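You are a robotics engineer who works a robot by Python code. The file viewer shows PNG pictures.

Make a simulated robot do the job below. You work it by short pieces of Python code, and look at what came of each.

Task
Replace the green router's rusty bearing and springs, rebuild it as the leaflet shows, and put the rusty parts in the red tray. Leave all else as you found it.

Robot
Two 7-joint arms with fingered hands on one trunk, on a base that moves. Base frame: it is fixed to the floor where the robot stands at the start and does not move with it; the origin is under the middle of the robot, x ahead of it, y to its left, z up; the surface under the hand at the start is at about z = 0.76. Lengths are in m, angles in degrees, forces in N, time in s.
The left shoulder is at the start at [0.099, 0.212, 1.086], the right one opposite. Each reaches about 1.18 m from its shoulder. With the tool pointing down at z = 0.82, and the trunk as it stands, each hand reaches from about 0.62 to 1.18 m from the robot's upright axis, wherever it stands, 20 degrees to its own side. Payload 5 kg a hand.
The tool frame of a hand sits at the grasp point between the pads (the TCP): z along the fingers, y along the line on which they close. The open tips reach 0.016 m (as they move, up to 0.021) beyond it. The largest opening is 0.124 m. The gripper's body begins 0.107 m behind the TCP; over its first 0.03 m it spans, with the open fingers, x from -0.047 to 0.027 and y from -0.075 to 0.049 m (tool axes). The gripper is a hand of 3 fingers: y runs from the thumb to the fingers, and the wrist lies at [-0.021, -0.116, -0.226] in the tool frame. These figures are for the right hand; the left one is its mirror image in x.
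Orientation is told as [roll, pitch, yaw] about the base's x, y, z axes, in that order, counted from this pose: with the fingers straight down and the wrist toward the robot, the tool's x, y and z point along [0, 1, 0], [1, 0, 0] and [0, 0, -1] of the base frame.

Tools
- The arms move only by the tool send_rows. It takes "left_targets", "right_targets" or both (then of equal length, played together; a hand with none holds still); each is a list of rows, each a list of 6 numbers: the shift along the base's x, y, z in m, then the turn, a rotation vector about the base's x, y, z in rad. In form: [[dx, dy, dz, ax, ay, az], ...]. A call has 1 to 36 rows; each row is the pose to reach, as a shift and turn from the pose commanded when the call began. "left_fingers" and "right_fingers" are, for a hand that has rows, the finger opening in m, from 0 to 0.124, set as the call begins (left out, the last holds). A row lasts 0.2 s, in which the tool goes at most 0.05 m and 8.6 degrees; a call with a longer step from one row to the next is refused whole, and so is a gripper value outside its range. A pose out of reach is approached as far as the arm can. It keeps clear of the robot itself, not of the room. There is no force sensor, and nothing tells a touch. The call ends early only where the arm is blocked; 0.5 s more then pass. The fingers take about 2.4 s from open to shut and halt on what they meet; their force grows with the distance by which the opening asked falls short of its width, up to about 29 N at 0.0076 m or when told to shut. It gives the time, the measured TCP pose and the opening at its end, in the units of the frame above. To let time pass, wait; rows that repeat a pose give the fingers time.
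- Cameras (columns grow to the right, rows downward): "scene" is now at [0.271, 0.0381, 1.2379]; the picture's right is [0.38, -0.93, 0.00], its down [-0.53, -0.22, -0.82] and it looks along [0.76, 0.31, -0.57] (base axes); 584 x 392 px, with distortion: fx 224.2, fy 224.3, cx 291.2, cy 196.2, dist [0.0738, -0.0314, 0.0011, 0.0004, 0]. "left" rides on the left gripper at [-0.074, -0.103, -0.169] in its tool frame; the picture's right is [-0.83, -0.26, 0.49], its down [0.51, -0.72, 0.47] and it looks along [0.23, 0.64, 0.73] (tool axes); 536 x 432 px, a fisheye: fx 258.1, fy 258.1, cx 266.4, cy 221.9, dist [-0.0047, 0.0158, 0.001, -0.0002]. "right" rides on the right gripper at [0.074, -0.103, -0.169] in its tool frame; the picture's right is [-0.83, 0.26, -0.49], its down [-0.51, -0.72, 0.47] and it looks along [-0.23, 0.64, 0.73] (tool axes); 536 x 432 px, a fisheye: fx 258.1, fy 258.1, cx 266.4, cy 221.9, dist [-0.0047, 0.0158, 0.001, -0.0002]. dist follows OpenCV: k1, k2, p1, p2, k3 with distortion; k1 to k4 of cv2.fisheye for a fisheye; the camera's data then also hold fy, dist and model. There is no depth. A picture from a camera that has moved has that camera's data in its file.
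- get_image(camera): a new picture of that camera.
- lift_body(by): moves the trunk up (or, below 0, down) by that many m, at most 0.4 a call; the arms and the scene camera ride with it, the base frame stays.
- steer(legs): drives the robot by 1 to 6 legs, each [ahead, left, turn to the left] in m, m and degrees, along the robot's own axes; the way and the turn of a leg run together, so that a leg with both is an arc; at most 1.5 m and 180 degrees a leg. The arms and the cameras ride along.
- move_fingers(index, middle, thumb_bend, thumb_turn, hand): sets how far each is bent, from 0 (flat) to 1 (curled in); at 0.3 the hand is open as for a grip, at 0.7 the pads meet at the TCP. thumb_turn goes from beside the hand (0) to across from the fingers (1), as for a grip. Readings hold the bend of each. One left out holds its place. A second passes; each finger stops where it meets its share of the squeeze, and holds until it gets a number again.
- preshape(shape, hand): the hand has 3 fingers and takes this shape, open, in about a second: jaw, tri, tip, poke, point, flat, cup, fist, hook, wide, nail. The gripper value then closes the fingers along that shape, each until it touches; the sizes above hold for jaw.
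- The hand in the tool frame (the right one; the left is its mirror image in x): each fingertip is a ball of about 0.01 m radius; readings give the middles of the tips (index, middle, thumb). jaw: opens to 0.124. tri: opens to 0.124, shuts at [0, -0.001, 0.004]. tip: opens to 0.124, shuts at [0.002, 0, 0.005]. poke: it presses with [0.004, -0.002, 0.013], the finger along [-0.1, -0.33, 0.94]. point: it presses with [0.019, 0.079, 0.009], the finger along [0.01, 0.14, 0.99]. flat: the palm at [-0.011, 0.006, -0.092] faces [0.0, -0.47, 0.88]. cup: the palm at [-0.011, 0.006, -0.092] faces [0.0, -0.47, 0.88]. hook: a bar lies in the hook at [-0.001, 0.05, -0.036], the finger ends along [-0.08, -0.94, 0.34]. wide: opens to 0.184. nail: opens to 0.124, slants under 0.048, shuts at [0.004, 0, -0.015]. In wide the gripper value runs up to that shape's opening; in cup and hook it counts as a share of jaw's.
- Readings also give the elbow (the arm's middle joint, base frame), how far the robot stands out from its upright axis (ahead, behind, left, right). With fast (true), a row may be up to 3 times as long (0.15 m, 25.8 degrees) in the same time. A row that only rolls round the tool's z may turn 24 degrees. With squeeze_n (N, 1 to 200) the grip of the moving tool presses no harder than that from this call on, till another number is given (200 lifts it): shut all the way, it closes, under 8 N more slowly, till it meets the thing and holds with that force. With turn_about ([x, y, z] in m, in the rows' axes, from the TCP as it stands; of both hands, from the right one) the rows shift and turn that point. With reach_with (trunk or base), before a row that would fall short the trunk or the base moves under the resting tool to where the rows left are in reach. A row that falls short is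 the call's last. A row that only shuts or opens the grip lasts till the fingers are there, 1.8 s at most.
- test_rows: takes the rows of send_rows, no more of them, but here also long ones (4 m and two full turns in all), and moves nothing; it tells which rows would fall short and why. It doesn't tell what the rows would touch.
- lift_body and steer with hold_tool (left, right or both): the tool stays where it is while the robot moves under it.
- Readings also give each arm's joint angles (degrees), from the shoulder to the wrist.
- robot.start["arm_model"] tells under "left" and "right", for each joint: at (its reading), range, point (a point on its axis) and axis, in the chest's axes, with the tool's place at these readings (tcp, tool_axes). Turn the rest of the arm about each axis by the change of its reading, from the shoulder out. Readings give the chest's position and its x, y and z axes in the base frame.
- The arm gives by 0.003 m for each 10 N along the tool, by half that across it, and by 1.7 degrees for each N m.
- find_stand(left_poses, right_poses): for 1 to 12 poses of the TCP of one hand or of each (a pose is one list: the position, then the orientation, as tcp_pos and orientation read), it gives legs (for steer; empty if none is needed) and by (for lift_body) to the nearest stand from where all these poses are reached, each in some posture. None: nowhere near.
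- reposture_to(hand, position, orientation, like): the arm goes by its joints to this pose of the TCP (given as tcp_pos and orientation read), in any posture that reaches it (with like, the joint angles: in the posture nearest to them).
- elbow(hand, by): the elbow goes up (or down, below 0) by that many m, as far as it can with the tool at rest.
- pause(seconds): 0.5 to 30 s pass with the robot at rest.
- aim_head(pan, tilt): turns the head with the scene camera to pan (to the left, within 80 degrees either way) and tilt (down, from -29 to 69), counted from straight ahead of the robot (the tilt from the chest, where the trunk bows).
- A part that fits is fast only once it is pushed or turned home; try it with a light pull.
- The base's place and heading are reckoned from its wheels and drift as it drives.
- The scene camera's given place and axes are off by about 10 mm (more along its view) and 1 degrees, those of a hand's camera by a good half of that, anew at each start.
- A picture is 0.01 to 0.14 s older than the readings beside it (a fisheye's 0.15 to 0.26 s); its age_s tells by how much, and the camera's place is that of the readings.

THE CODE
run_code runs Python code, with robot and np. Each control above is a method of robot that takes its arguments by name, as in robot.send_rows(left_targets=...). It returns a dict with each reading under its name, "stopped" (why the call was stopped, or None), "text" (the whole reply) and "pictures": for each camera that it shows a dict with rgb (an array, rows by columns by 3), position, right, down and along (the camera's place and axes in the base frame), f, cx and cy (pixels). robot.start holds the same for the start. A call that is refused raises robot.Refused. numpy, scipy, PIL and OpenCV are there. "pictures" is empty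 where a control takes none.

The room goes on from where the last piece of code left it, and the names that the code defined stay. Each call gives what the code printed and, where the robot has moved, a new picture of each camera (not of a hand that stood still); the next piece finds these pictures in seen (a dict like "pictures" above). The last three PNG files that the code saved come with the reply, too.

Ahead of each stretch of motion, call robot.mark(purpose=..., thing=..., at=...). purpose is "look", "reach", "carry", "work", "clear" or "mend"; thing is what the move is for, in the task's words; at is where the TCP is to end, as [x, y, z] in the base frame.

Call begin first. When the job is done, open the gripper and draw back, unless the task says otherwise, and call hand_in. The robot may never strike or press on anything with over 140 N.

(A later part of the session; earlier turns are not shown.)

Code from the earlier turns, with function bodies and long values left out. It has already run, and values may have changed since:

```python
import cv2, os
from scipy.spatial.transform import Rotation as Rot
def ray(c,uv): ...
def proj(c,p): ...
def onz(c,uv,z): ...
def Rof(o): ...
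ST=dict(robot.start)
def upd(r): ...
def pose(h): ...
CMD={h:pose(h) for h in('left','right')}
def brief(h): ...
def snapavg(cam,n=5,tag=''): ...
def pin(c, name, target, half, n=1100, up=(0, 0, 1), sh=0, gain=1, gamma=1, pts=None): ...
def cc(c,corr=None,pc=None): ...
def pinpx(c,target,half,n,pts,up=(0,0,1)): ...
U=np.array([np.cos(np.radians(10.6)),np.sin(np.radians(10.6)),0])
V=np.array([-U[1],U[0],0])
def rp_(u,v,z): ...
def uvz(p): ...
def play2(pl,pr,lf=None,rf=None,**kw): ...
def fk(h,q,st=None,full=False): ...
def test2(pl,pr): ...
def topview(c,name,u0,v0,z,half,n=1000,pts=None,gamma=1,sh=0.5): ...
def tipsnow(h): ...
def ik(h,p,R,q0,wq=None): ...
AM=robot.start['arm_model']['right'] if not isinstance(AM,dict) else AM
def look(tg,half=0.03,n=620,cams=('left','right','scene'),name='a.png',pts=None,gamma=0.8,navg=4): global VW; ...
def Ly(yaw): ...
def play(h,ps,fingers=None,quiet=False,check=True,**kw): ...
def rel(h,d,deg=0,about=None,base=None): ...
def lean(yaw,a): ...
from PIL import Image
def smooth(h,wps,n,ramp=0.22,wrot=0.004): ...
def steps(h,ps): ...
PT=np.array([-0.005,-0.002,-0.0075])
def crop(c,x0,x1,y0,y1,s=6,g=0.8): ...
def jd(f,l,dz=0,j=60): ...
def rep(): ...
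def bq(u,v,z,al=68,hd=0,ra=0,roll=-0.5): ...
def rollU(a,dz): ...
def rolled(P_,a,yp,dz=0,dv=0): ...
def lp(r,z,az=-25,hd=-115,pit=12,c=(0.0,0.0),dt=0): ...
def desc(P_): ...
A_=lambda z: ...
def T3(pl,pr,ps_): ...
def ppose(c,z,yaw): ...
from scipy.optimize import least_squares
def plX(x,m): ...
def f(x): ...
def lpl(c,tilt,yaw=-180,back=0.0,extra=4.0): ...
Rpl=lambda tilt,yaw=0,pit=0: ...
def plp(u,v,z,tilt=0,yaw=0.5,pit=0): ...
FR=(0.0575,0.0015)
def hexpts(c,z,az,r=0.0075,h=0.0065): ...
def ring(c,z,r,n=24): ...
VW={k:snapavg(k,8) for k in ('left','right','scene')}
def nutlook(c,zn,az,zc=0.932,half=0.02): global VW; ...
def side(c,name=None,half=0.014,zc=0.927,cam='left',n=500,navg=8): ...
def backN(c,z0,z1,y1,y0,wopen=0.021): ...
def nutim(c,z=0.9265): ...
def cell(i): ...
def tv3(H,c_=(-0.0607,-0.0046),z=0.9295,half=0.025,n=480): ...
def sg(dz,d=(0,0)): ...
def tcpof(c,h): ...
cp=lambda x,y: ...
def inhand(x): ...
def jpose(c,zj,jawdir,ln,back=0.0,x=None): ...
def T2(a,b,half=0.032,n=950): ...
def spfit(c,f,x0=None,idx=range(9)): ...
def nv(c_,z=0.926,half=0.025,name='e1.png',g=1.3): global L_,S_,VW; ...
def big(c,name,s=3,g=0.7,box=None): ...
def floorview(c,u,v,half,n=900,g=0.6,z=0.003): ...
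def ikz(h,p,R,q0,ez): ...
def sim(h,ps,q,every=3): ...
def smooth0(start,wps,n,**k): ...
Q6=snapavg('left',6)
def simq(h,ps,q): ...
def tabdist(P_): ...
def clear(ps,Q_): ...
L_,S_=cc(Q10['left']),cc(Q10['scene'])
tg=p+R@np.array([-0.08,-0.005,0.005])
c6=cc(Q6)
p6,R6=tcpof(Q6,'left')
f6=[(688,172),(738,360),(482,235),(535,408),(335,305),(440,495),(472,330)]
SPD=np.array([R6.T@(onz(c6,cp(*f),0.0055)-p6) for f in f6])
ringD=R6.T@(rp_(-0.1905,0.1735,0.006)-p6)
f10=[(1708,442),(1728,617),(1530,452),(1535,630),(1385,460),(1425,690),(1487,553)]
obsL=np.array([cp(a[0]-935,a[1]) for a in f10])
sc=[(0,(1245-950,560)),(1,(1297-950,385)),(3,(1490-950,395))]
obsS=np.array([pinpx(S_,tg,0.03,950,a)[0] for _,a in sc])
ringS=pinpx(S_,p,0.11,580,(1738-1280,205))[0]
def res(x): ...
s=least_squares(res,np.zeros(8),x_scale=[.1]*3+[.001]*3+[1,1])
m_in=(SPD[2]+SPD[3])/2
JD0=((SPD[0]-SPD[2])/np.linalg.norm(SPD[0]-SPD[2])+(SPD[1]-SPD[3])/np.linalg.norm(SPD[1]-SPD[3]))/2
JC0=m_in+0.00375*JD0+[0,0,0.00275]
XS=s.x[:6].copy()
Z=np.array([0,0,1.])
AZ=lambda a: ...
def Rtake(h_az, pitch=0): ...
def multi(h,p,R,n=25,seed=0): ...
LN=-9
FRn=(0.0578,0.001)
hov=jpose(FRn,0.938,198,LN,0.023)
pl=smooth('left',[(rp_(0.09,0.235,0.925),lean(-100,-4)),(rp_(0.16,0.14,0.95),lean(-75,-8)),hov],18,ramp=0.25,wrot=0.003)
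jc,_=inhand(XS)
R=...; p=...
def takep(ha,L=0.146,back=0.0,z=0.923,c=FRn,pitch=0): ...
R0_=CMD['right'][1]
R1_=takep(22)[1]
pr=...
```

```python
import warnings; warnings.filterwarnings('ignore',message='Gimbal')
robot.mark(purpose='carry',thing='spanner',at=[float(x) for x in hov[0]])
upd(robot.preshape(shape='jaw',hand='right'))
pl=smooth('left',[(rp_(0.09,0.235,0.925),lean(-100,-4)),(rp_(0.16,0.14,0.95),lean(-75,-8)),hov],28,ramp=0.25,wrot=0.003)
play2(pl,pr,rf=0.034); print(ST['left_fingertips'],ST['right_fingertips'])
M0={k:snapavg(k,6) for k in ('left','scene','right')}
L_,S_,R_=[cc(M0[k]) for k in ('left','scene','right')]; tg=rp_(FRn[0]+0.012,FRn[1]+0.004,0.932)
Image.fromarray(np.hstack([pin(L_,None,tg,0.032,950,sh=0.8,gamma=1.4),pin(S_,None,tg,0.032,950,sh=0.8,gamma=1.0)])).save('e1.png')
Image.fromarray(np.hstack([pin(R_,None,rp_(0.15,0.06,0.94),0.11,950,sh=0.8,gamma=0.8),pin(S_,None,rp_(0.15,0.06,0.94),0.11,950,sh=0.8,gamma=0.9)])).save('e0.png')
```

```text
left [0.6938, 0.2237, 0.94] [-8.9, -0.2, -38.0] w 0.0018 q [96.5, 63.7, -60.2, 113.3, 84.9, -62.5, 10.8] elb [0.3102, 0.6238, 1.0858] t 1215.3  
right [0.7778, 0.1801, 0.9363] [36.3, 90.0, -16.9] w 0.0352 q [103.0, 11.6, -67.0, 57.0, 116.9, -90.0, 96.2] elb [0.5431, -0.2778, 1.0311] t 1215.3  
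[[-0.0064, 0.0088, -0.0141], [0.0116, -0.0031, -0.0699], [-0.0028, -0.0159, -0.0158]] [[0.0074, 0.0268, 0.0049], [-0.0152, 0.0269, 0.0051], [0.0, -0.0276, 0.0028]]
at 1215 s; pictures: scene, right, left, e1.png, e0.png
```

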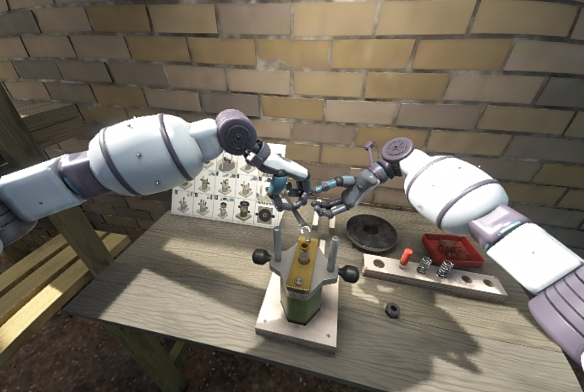

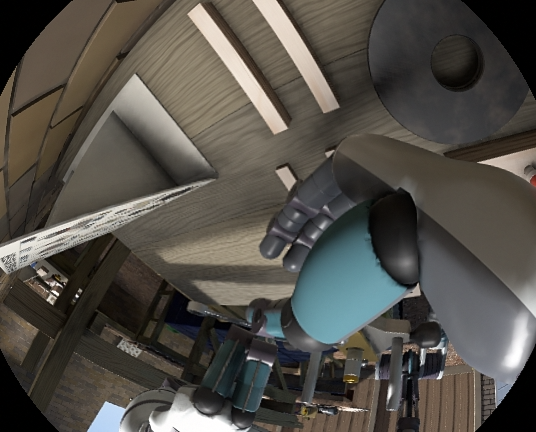

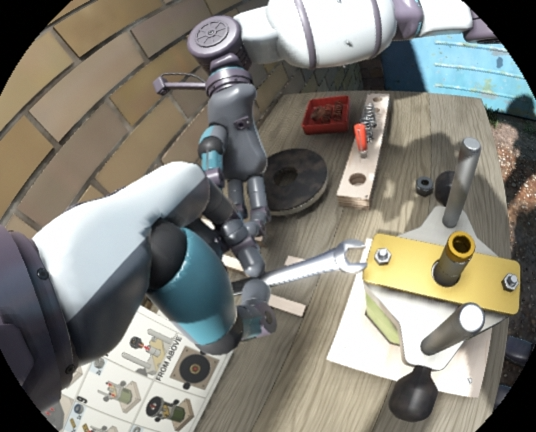

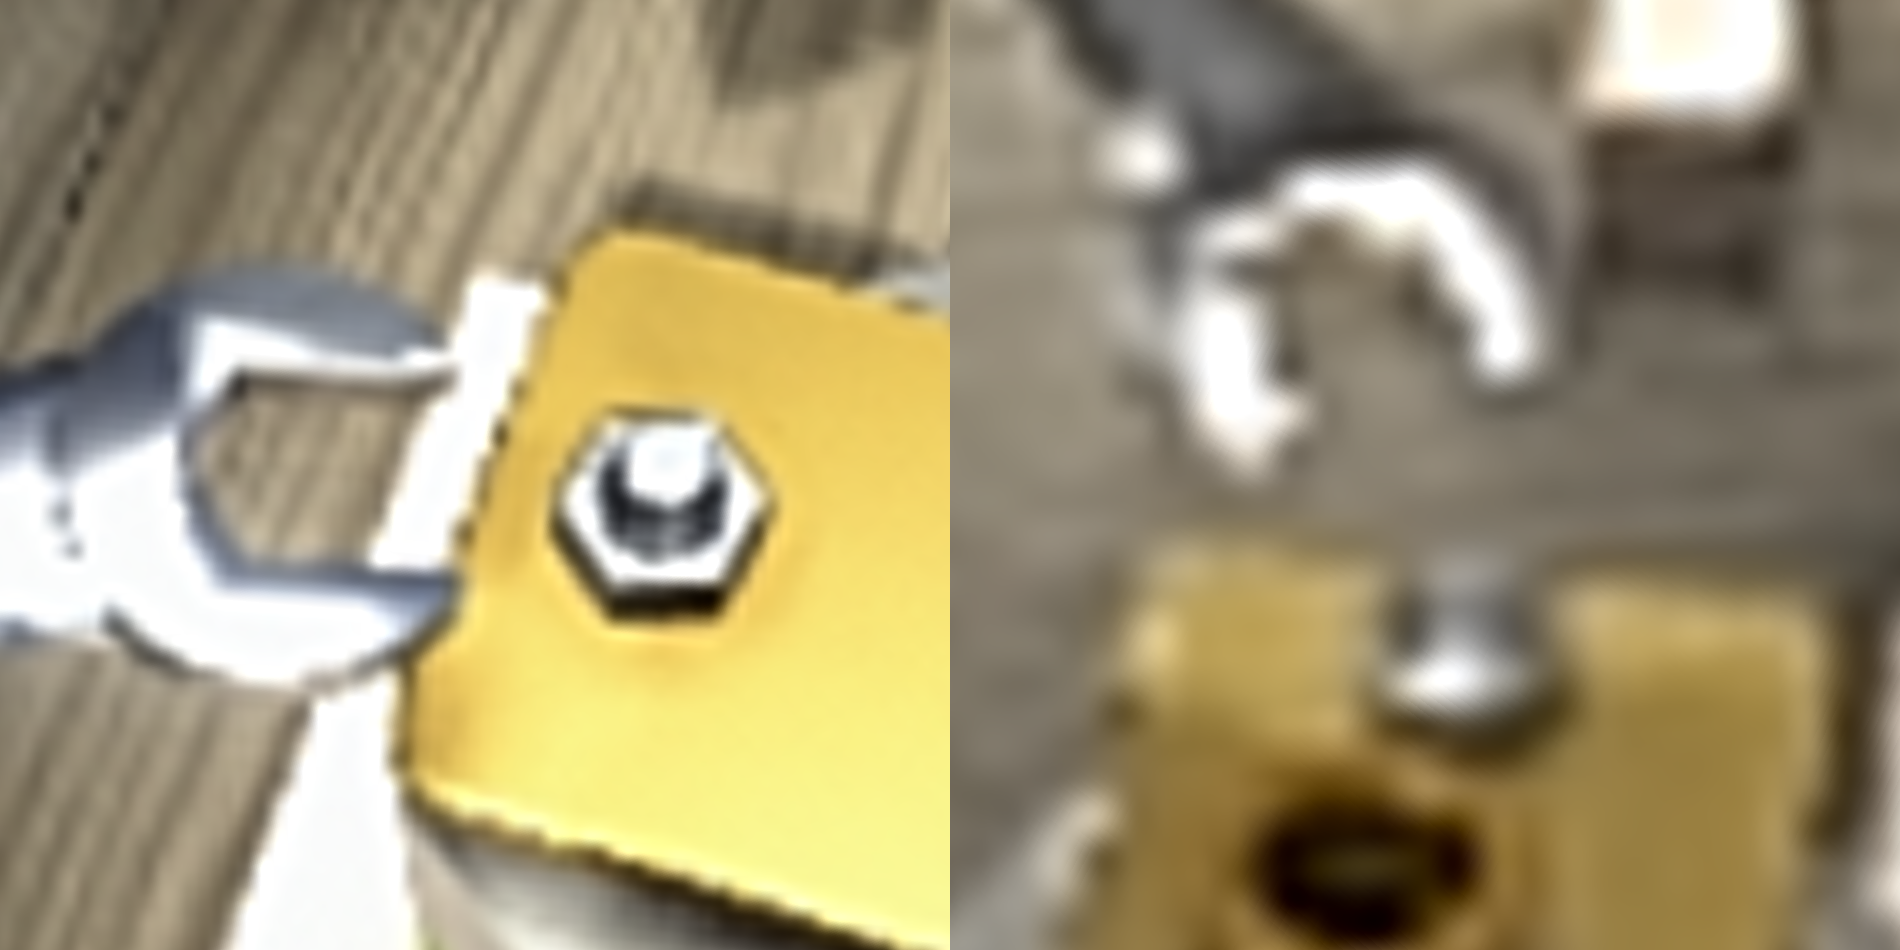

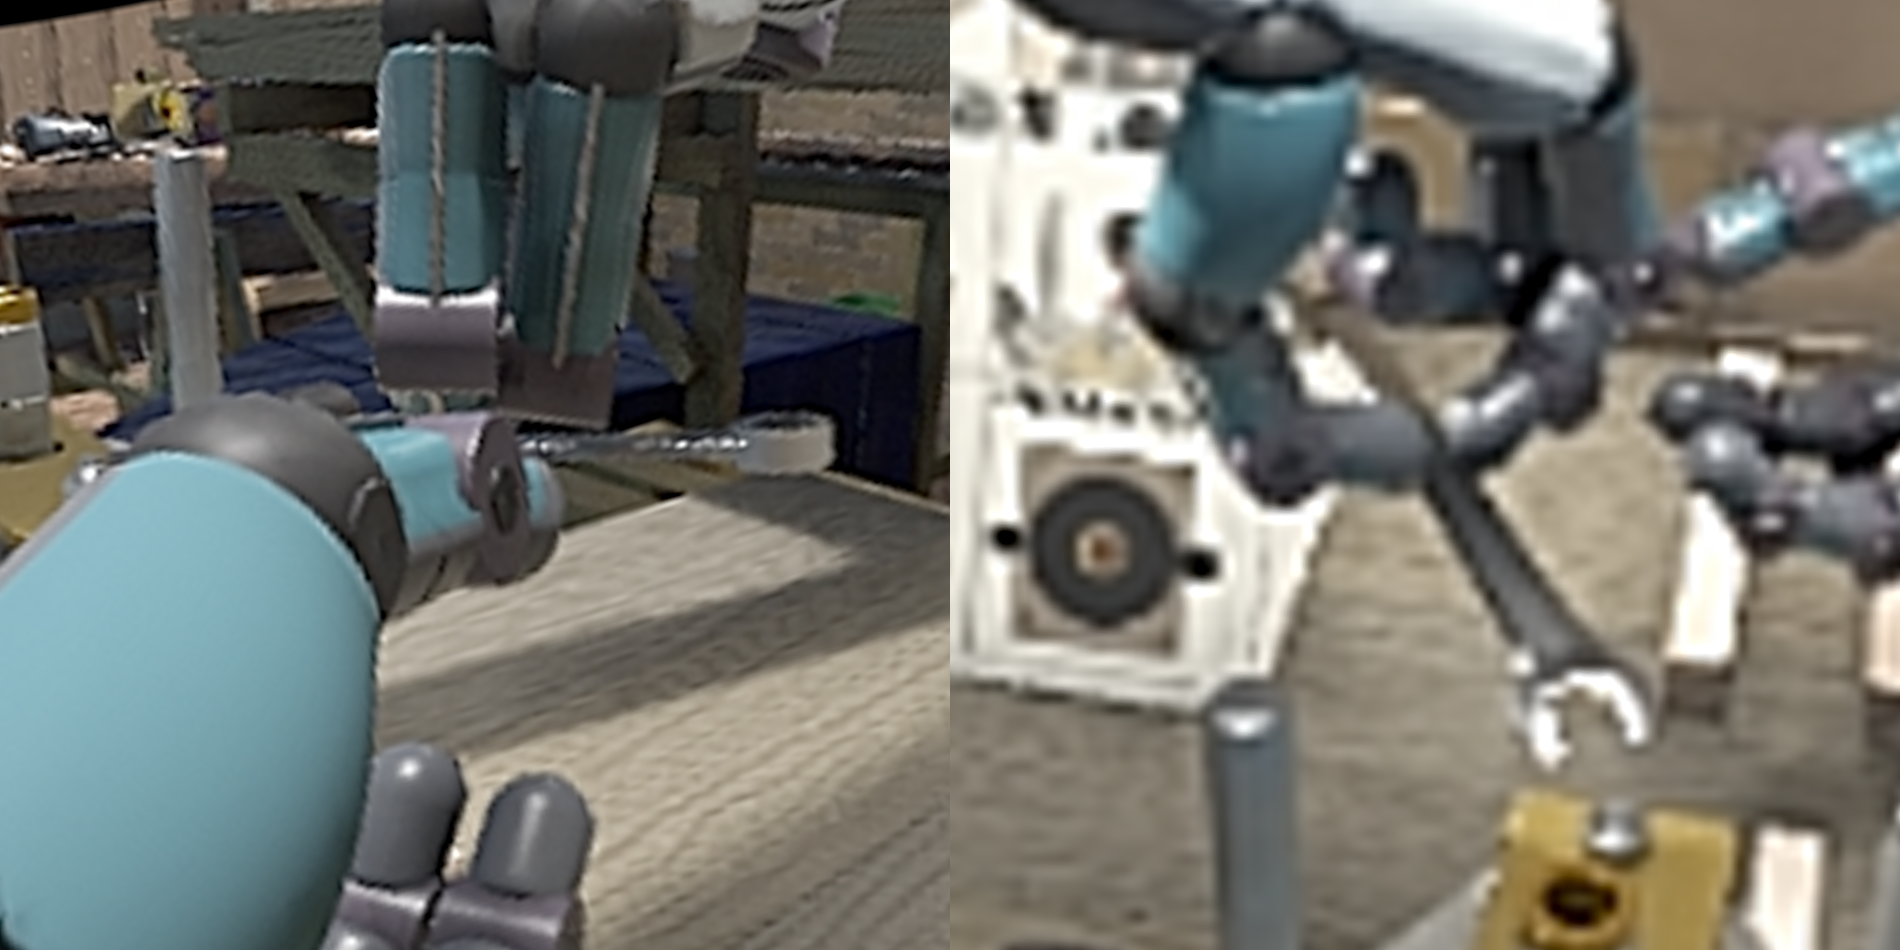

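```python
rod,e=T2((665,455),(1468,590)); print('rod',rod,e)
for nme,a,b in [('tip right',(458,362),(1508,352)),('tip left',(458,578),(1255,440)),('inner right',(232,365),(1415,205)),('inner left',(238,570),(1215,255))]:
    q,e=T2(a,b); print(nme,q.round(4),((q-rod)*1000).round(1),e)
t2=rp_(0.15,0.06,0.94)
rr=ray(R_,pinpx(R_,t2,0.11,950,(787,440))[0]); jm=rp_(*(rod[:2]+[0.02,0.006]),0.94)
ts=np.linspace(0.1,0.5,4001); X=R_['position']+ts[:,None]*rr; dist=np.linalg.norm(X-jm,axis=1)
for i in np.where(np.diff(np.sign(dist-0.153)))[0]: print('ring cand',uvz(X[i]).round(4))
print('pinch',uvz(pose('left')[0]+pose('left')[1]@PT))
Image.fromarray(np.hstack([topview(L_,None,FRn[0],FRn[1],0.9265,0.012,600,gamma=1.3,sh=1.0),topview(L_,None,FRn[0]+0.014,FRn[1]+0.004,0.939,0.025,600,gamma=1.3),topview(S_,None,FRn[0]+0.014,FRn[1]+0.004,0.939,0.025,600,gamma=1.3)])).save('a.png')
```

```text
rod [0.0577 0.0006 0.9337] [[0.1, 0.2], [0.1, -0.0]]
tip right [0.0726 0.0005 0.9403] [14.9 -0.2  6.6] [[-0.4, -1.2], [-0.3, 0.2]]
tip left [0.0673 0.0156 0.9372] [ 9.6 14.9  3.5] [[0.3, 0.8], [0.2, -0.1]]
inner right [0.0856 0.0073 0.9422] [27.9  6.6  8.5] [[0.1, 0.1], [0.0, -0.0]]
inner left [0.0805 0.0204 0.9408] [22.8 19.7  7.1] [[0.1, 0.1], [0.0, -0.0]]
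pinch [0.1456 0.0556 0.9482]
at 1215 s; pictures: a.png
```

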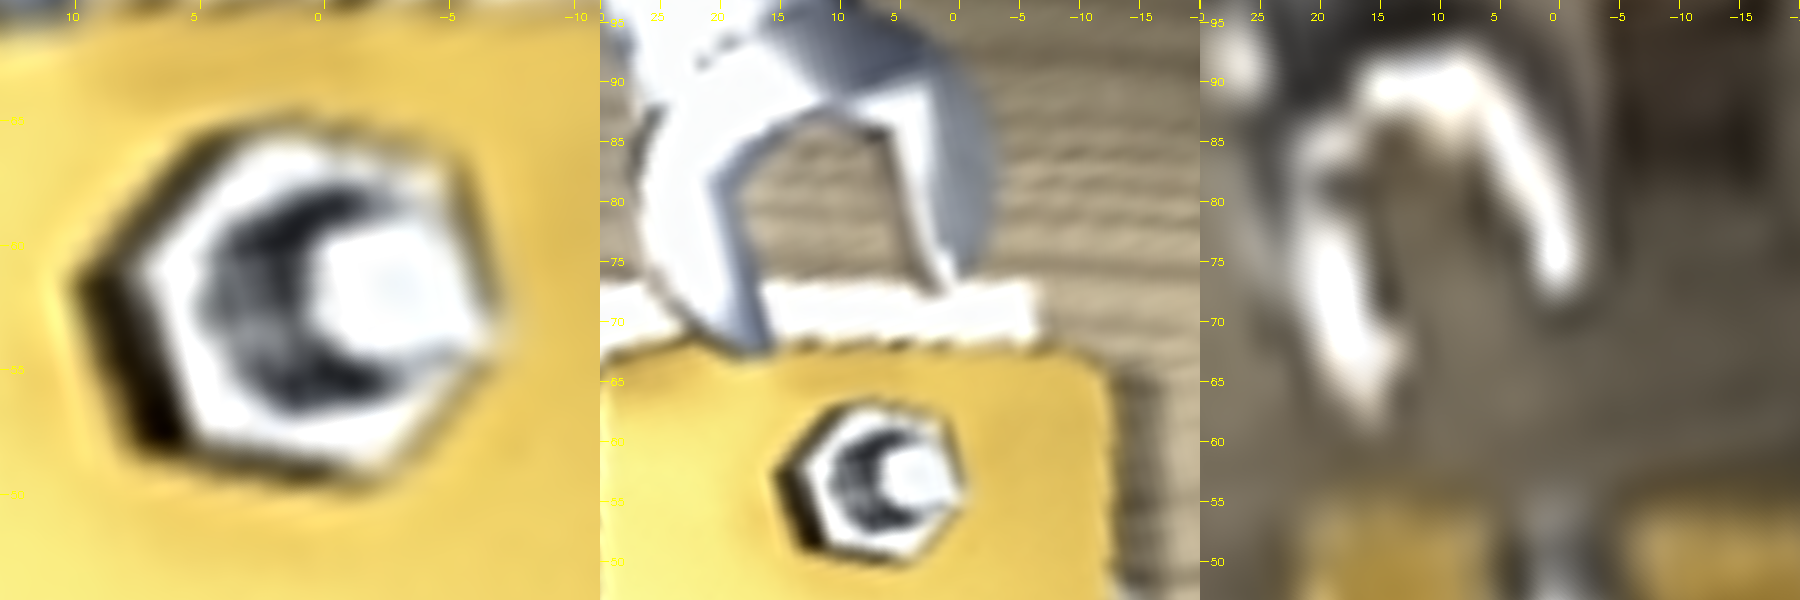

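```python
b=CMD['left']; HC=(0.0796,0.0122)
ps=[rel('left',jd(f,l,z,197),g,HC,b) for f,l,z,g in [(1.5,1.2,-0.7,-0.7),(4.5,3.3,-3,-2.2),(7.3,4.7,-7,-3),(7.8,4.7,-11.5,-3),(7.8,4.7,-15.5,-3),(7.8,4.7,-18.5,-3),(7.8,4.7,-20.5,-3)]]
print(jd(0,1,0,197))
robot.mark(purpose='work',thing='far nut',at=[float(x) for x in ps[-1][0]])
play('left',ps); print(ST['left_fingertips'])
def fv(c_,z=0.926,half=0.022,name='e1.png',g=1.5):
    global VW,L_,S_,R_
    VW={k:snapavg(k,6) for k in ('left','scene','right')}; L_,S_,R_=[cc(VW[k]) for k in ('left','scene','right')]
    Image.fromarray(np.hstack([topview(L_,None,c_[0],c_[1],z,half,660,gamma=g),topview(S_,None,c_[0],c_[1],z,half,660),pin(R_,None,rp_(0.15,0.06,0.93),0.09,660,sh=0.8,gamma=0.7)])).save(name); return VW
M1=fv((0.066,0.003))
Image.fromarray(np.hstack([crop(c,225,385,215,330,6) for c in (M0['left'],M1['left'])])).save('e0.png')
```

```text
(np.float64(0.29237170472273677), np.float64(-0.9563047559630354), 0)
left [0.6931, 0.2126, 0.9187] [-8.9, 0.0, -41.1] w 0.0023 q [94.9, 62.6, -60.6, 112.7, 85.2, -61.4, 7.4] elb [0.3119, 0.6222, 1.0722] t 1217.0  
[[-0.0064, 0.0088, -0.0141], [0.0116, -0.0031, -0.0699], [-0.0028, -0.0159, -0.0158]]
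at 1217 s; pictures: scene, right, left, e1.png, e0.png
```

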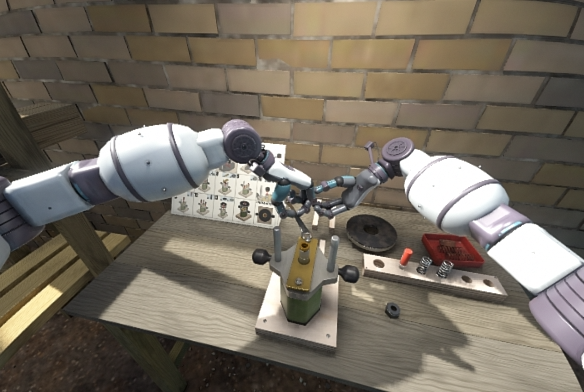

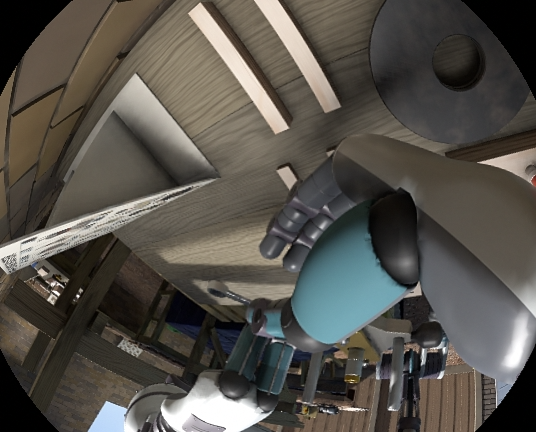

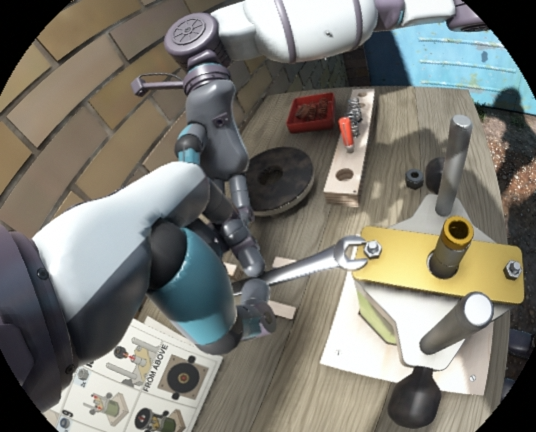

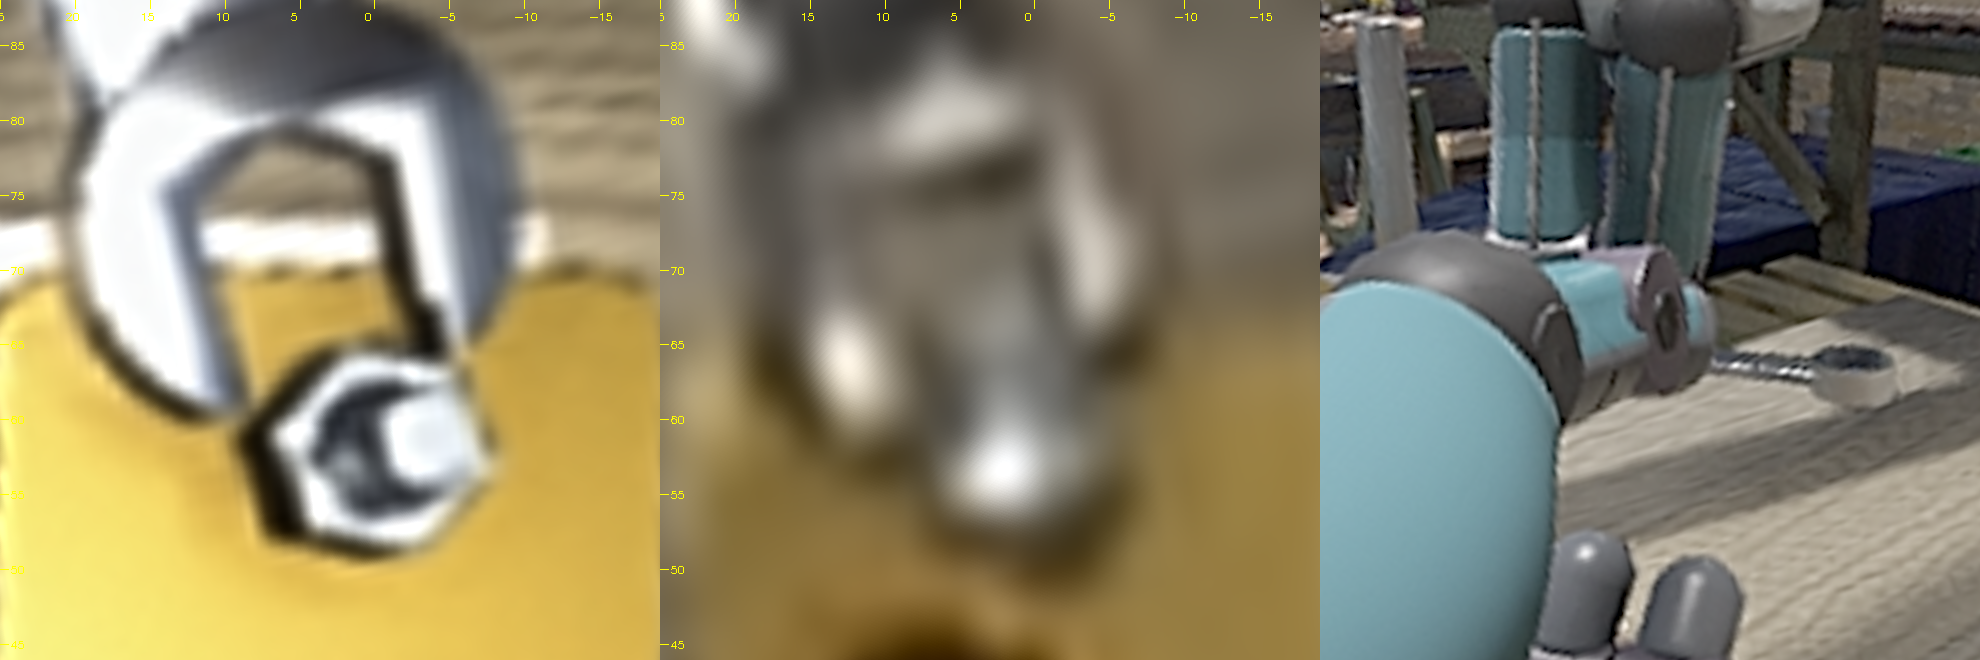

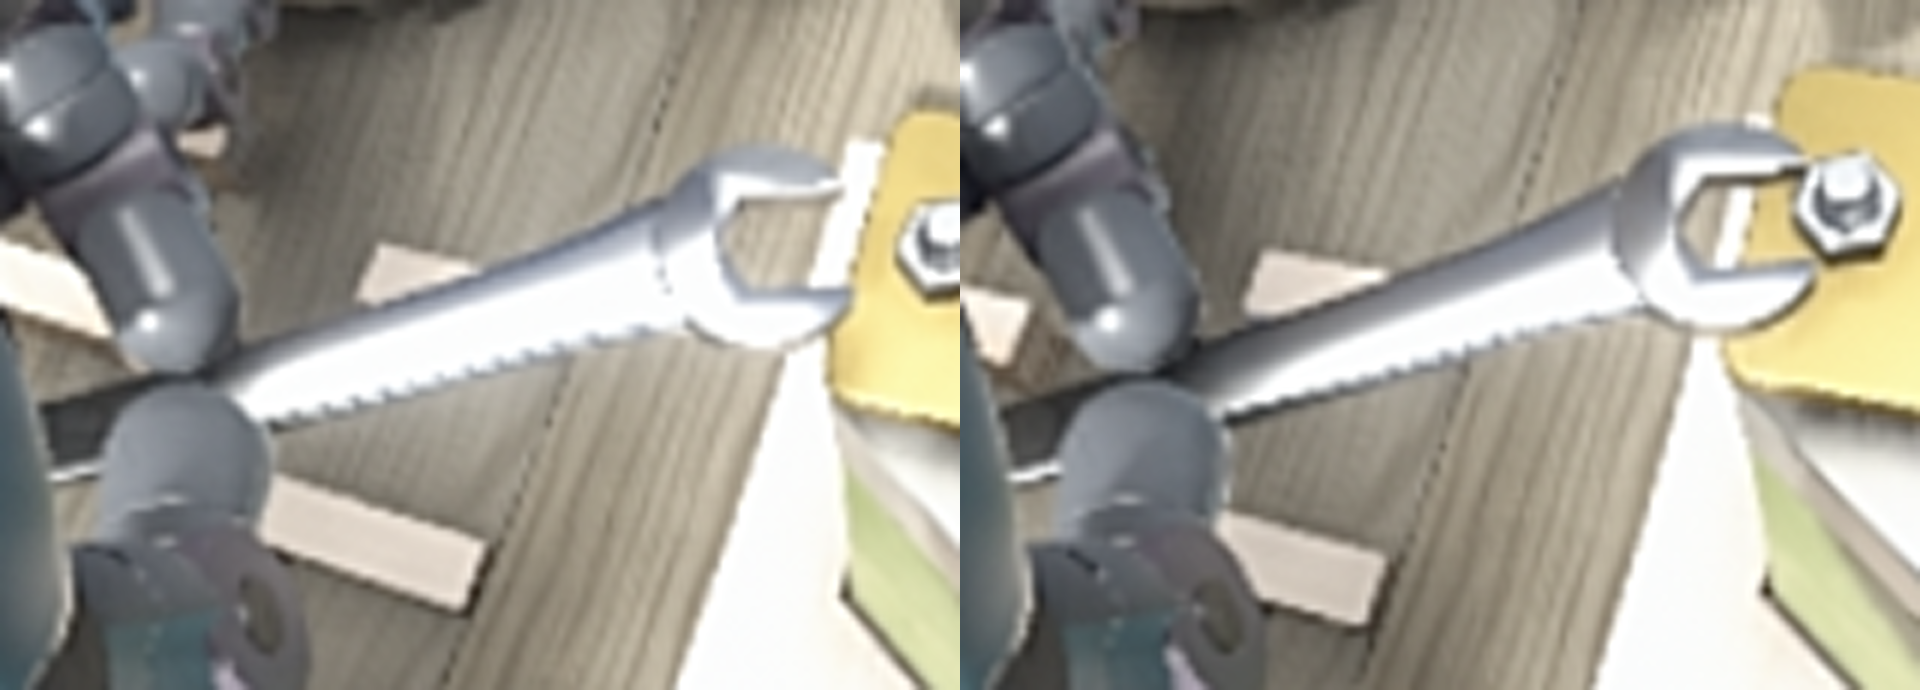

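```python
b=CMD['left']; HC=(0.063,0.002)
play('left',[rel('left',jd(f,l,0,197),g,HC,b) for f,l,g in ((0,0.2,1.5),(0.7,0.4,3),(2.5,0.4,3),(5,0.4,3),(8,0.4,3),(11,0.4,3),(13.3,0.4,3),(14.5,0.4,3))]); print(ST['left_fingertips'])
M2=fv((0.062,0.002))
Image.fromarray(np.hstack([crop(c,225,385,215,330,6) for c in (M1['left'],M2['left'])])).save('e0.png')
```

```text
left [0.6748, 0.2068, 0.9193] [-9.0, -0.2, -38.3] w 0.0022 q [94.2, 64.0, -60.5, 116.2, 82.4, -61.0, 12.9] elb [0.3001, 0.6297, 1.0748] t 1219.0  
[[-0.0064, 0.0088, -0.0141], [0.0116, -0.0031, -0.0699], [-0.0028, -0.0159, -0.0158]]
at 1219 s; pictures: scene, left, e1.png, e0.png
```

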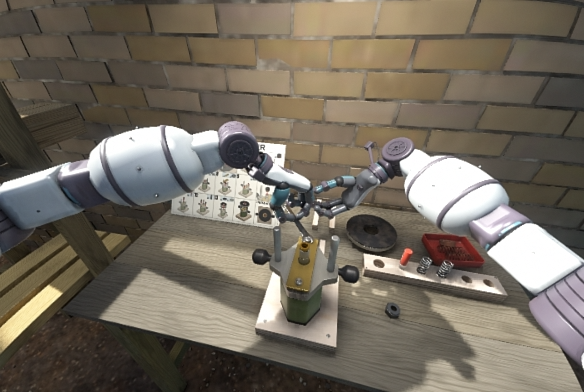

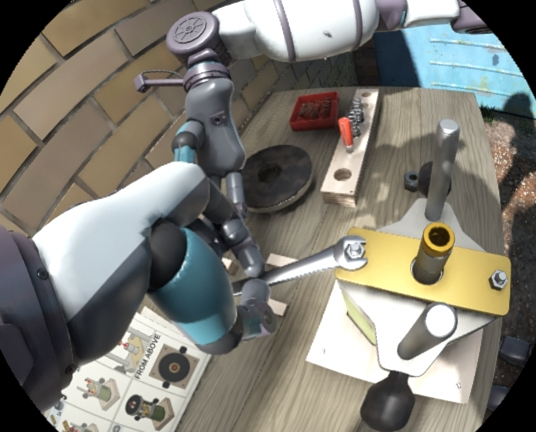

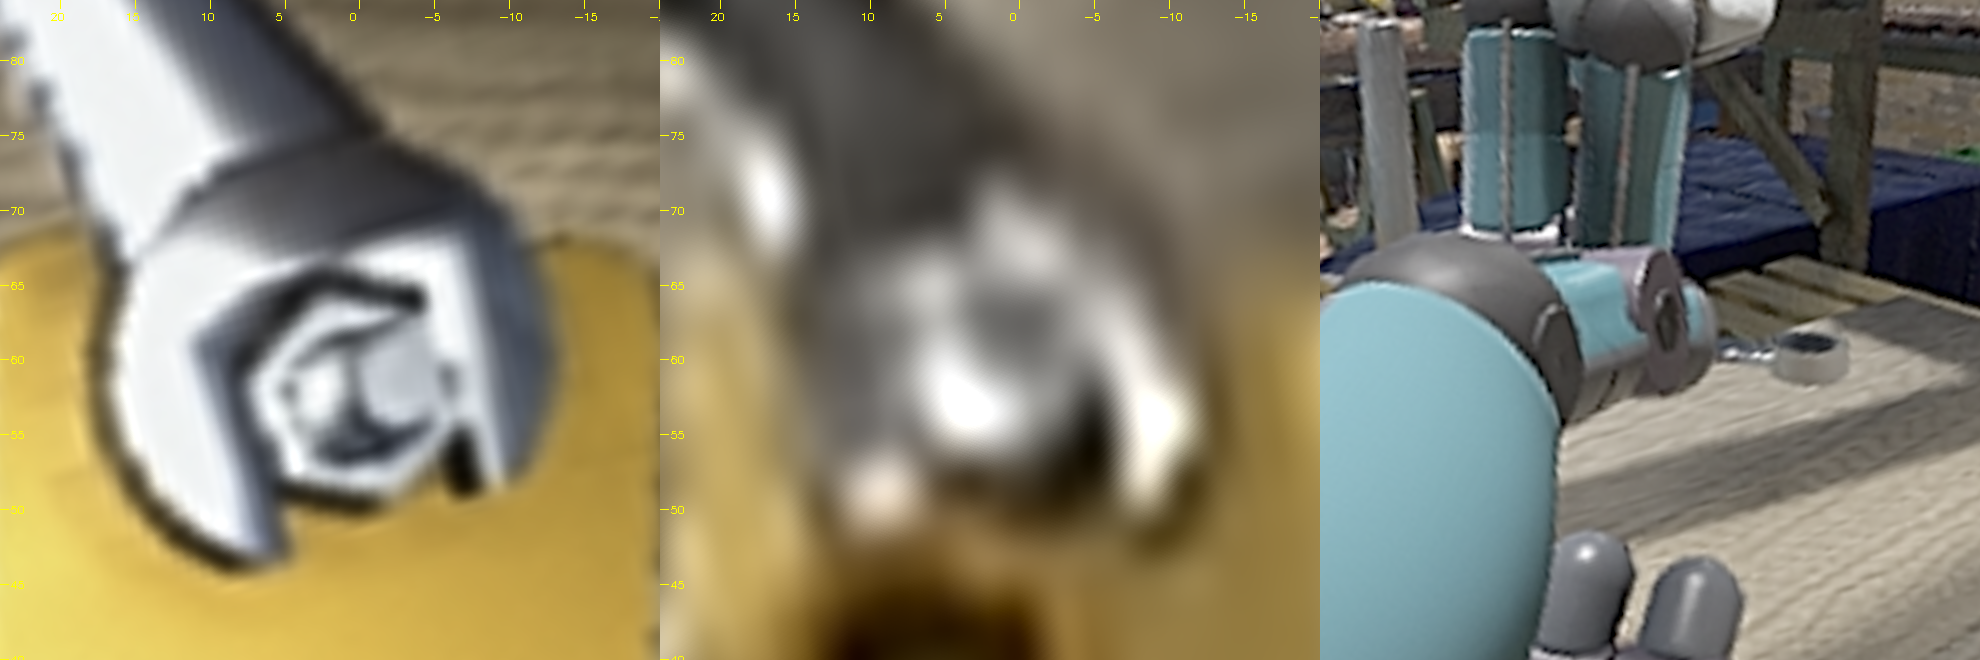

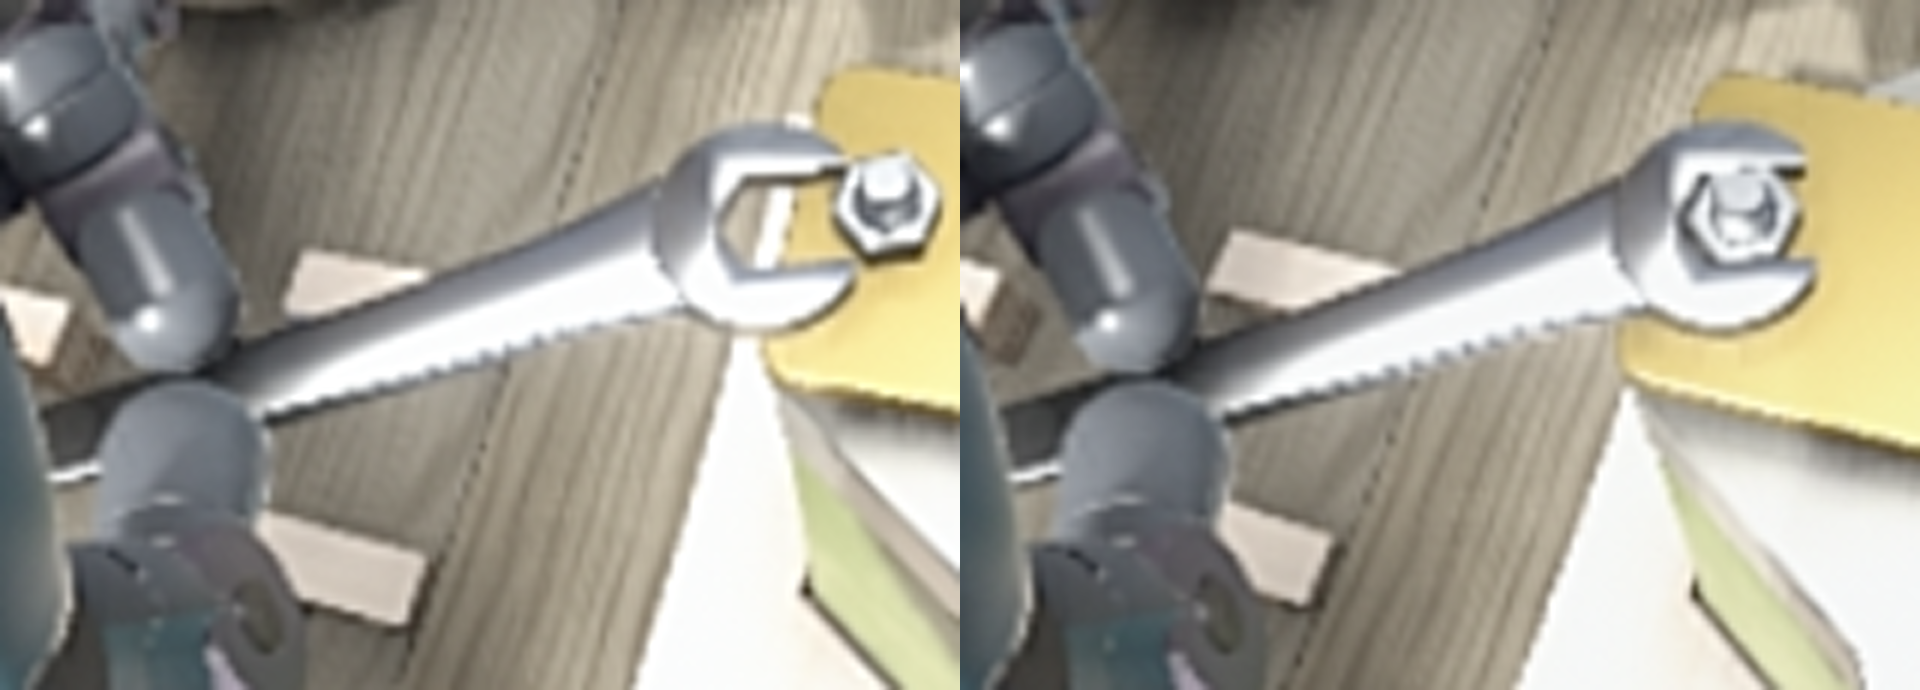

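```python
t3=rp_(0.15,0.06,0.93)
rr=ray(R_,pinpx(R_,t3,0.09,660,(1812-1320,355))[0])
for ha in (29,30,31,32,33):
    n_=AZ(ha+90); q=R_['position']+rr*((rp_(0.0578,0.0002,0)-R_['position'])@n_)/(rr@n_); print(ha,uvz(q).round(4),np.linalg.norm(uvz(q)[:2]-[0.0578,0.0002]).round(4))
line=np.array([rp_(0.0578,0.0002,0.925)+t*AZ(32) for t in np.arange(0,0.16,0.005)])
Image.fromarray(np.hstack([topview(L_,None,0.11,0.03,0.925,0.07,950,pts=line),pin(S_,None,rp_(0.15,0.06,0.94),0.09,950,sh=0.8,gamma=0.8,pts=line)])).save('a.png')
print([uvz(q).round(4) for q in tipsnow('left')])
```

```text
29 [0.1944 0.0759 0.9319] 0.1562
30 [0.1926 0.078  0.9308] 0.1557
31 [0.1908 0.0801 0.9297] 0.1552
32 [0.1891 0.0822 0.9287] 0.1548
33 [0.1873 0.0843 0.9276] 0.1544
[array([0.1306, 0.0342, 0.9343]), array([0.1427, 0.0607, 0.9865]), array([0.1173, 0.0553, 0.9353])]
at 1219 s; pictures: a.png
```

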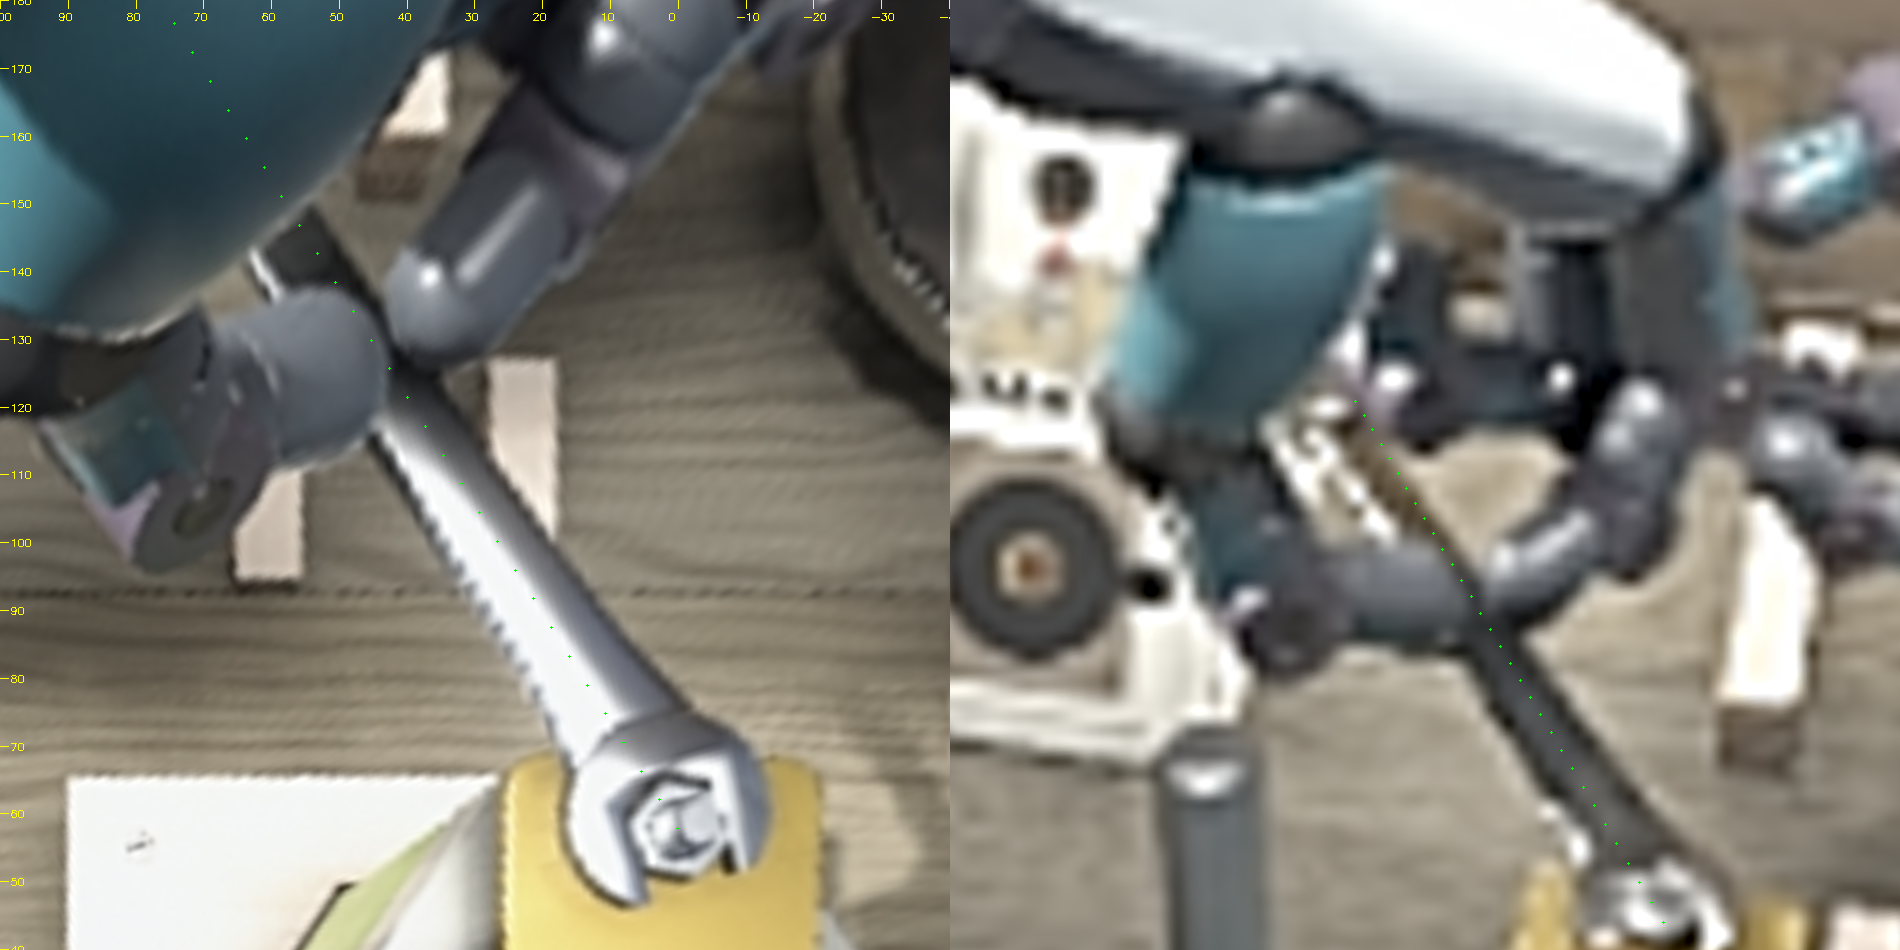

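```python
import inspect
look(rp_(0.14,0.055,0.93),0.11,640,name='a.png')
Image.fromarray(np.hstack([cv2.resize(VW[k]['rgb'].astype(np.uint8),(660,int(660*432/536)),interpolation=cv2.INTER_CUBIC) for k in ('left','right','scene')])).save('b.png')
fv(FRn,name='c.png')
print(FRn); brief('left'); brief('right'); print([uvz(p).round(4) for p in tipsnow('right')])
```

```text
(0.0578, 0.001)
left [0.6748, 0.2068, 0.9193] [-9.0, -0.2, -38.3] w 0.0022 q [94.2, 64.0, -60.5, 116.2, 82.4, -61.0, 12.9] elb [0.3001, 0.6297, 1.0748] t 1219.0  
right [0.778, 0.1797, 0.936] [22.1, 89.8, -31.1] w 0.0352 q [103.0, 11.7, -67.1, 57.1, 116.9, -89.9, 96.3] elb [0.5387, -0.2769, 1.0325] t 1219.0  
[array([0.229 , 0.0055, 0.9092]), array([ 0.2086, -0.0043,  0.9091]), array([0.2231, 0.0005, 0.9636])]
at 1219 s; pictures: a.png, b.png, c.png
```

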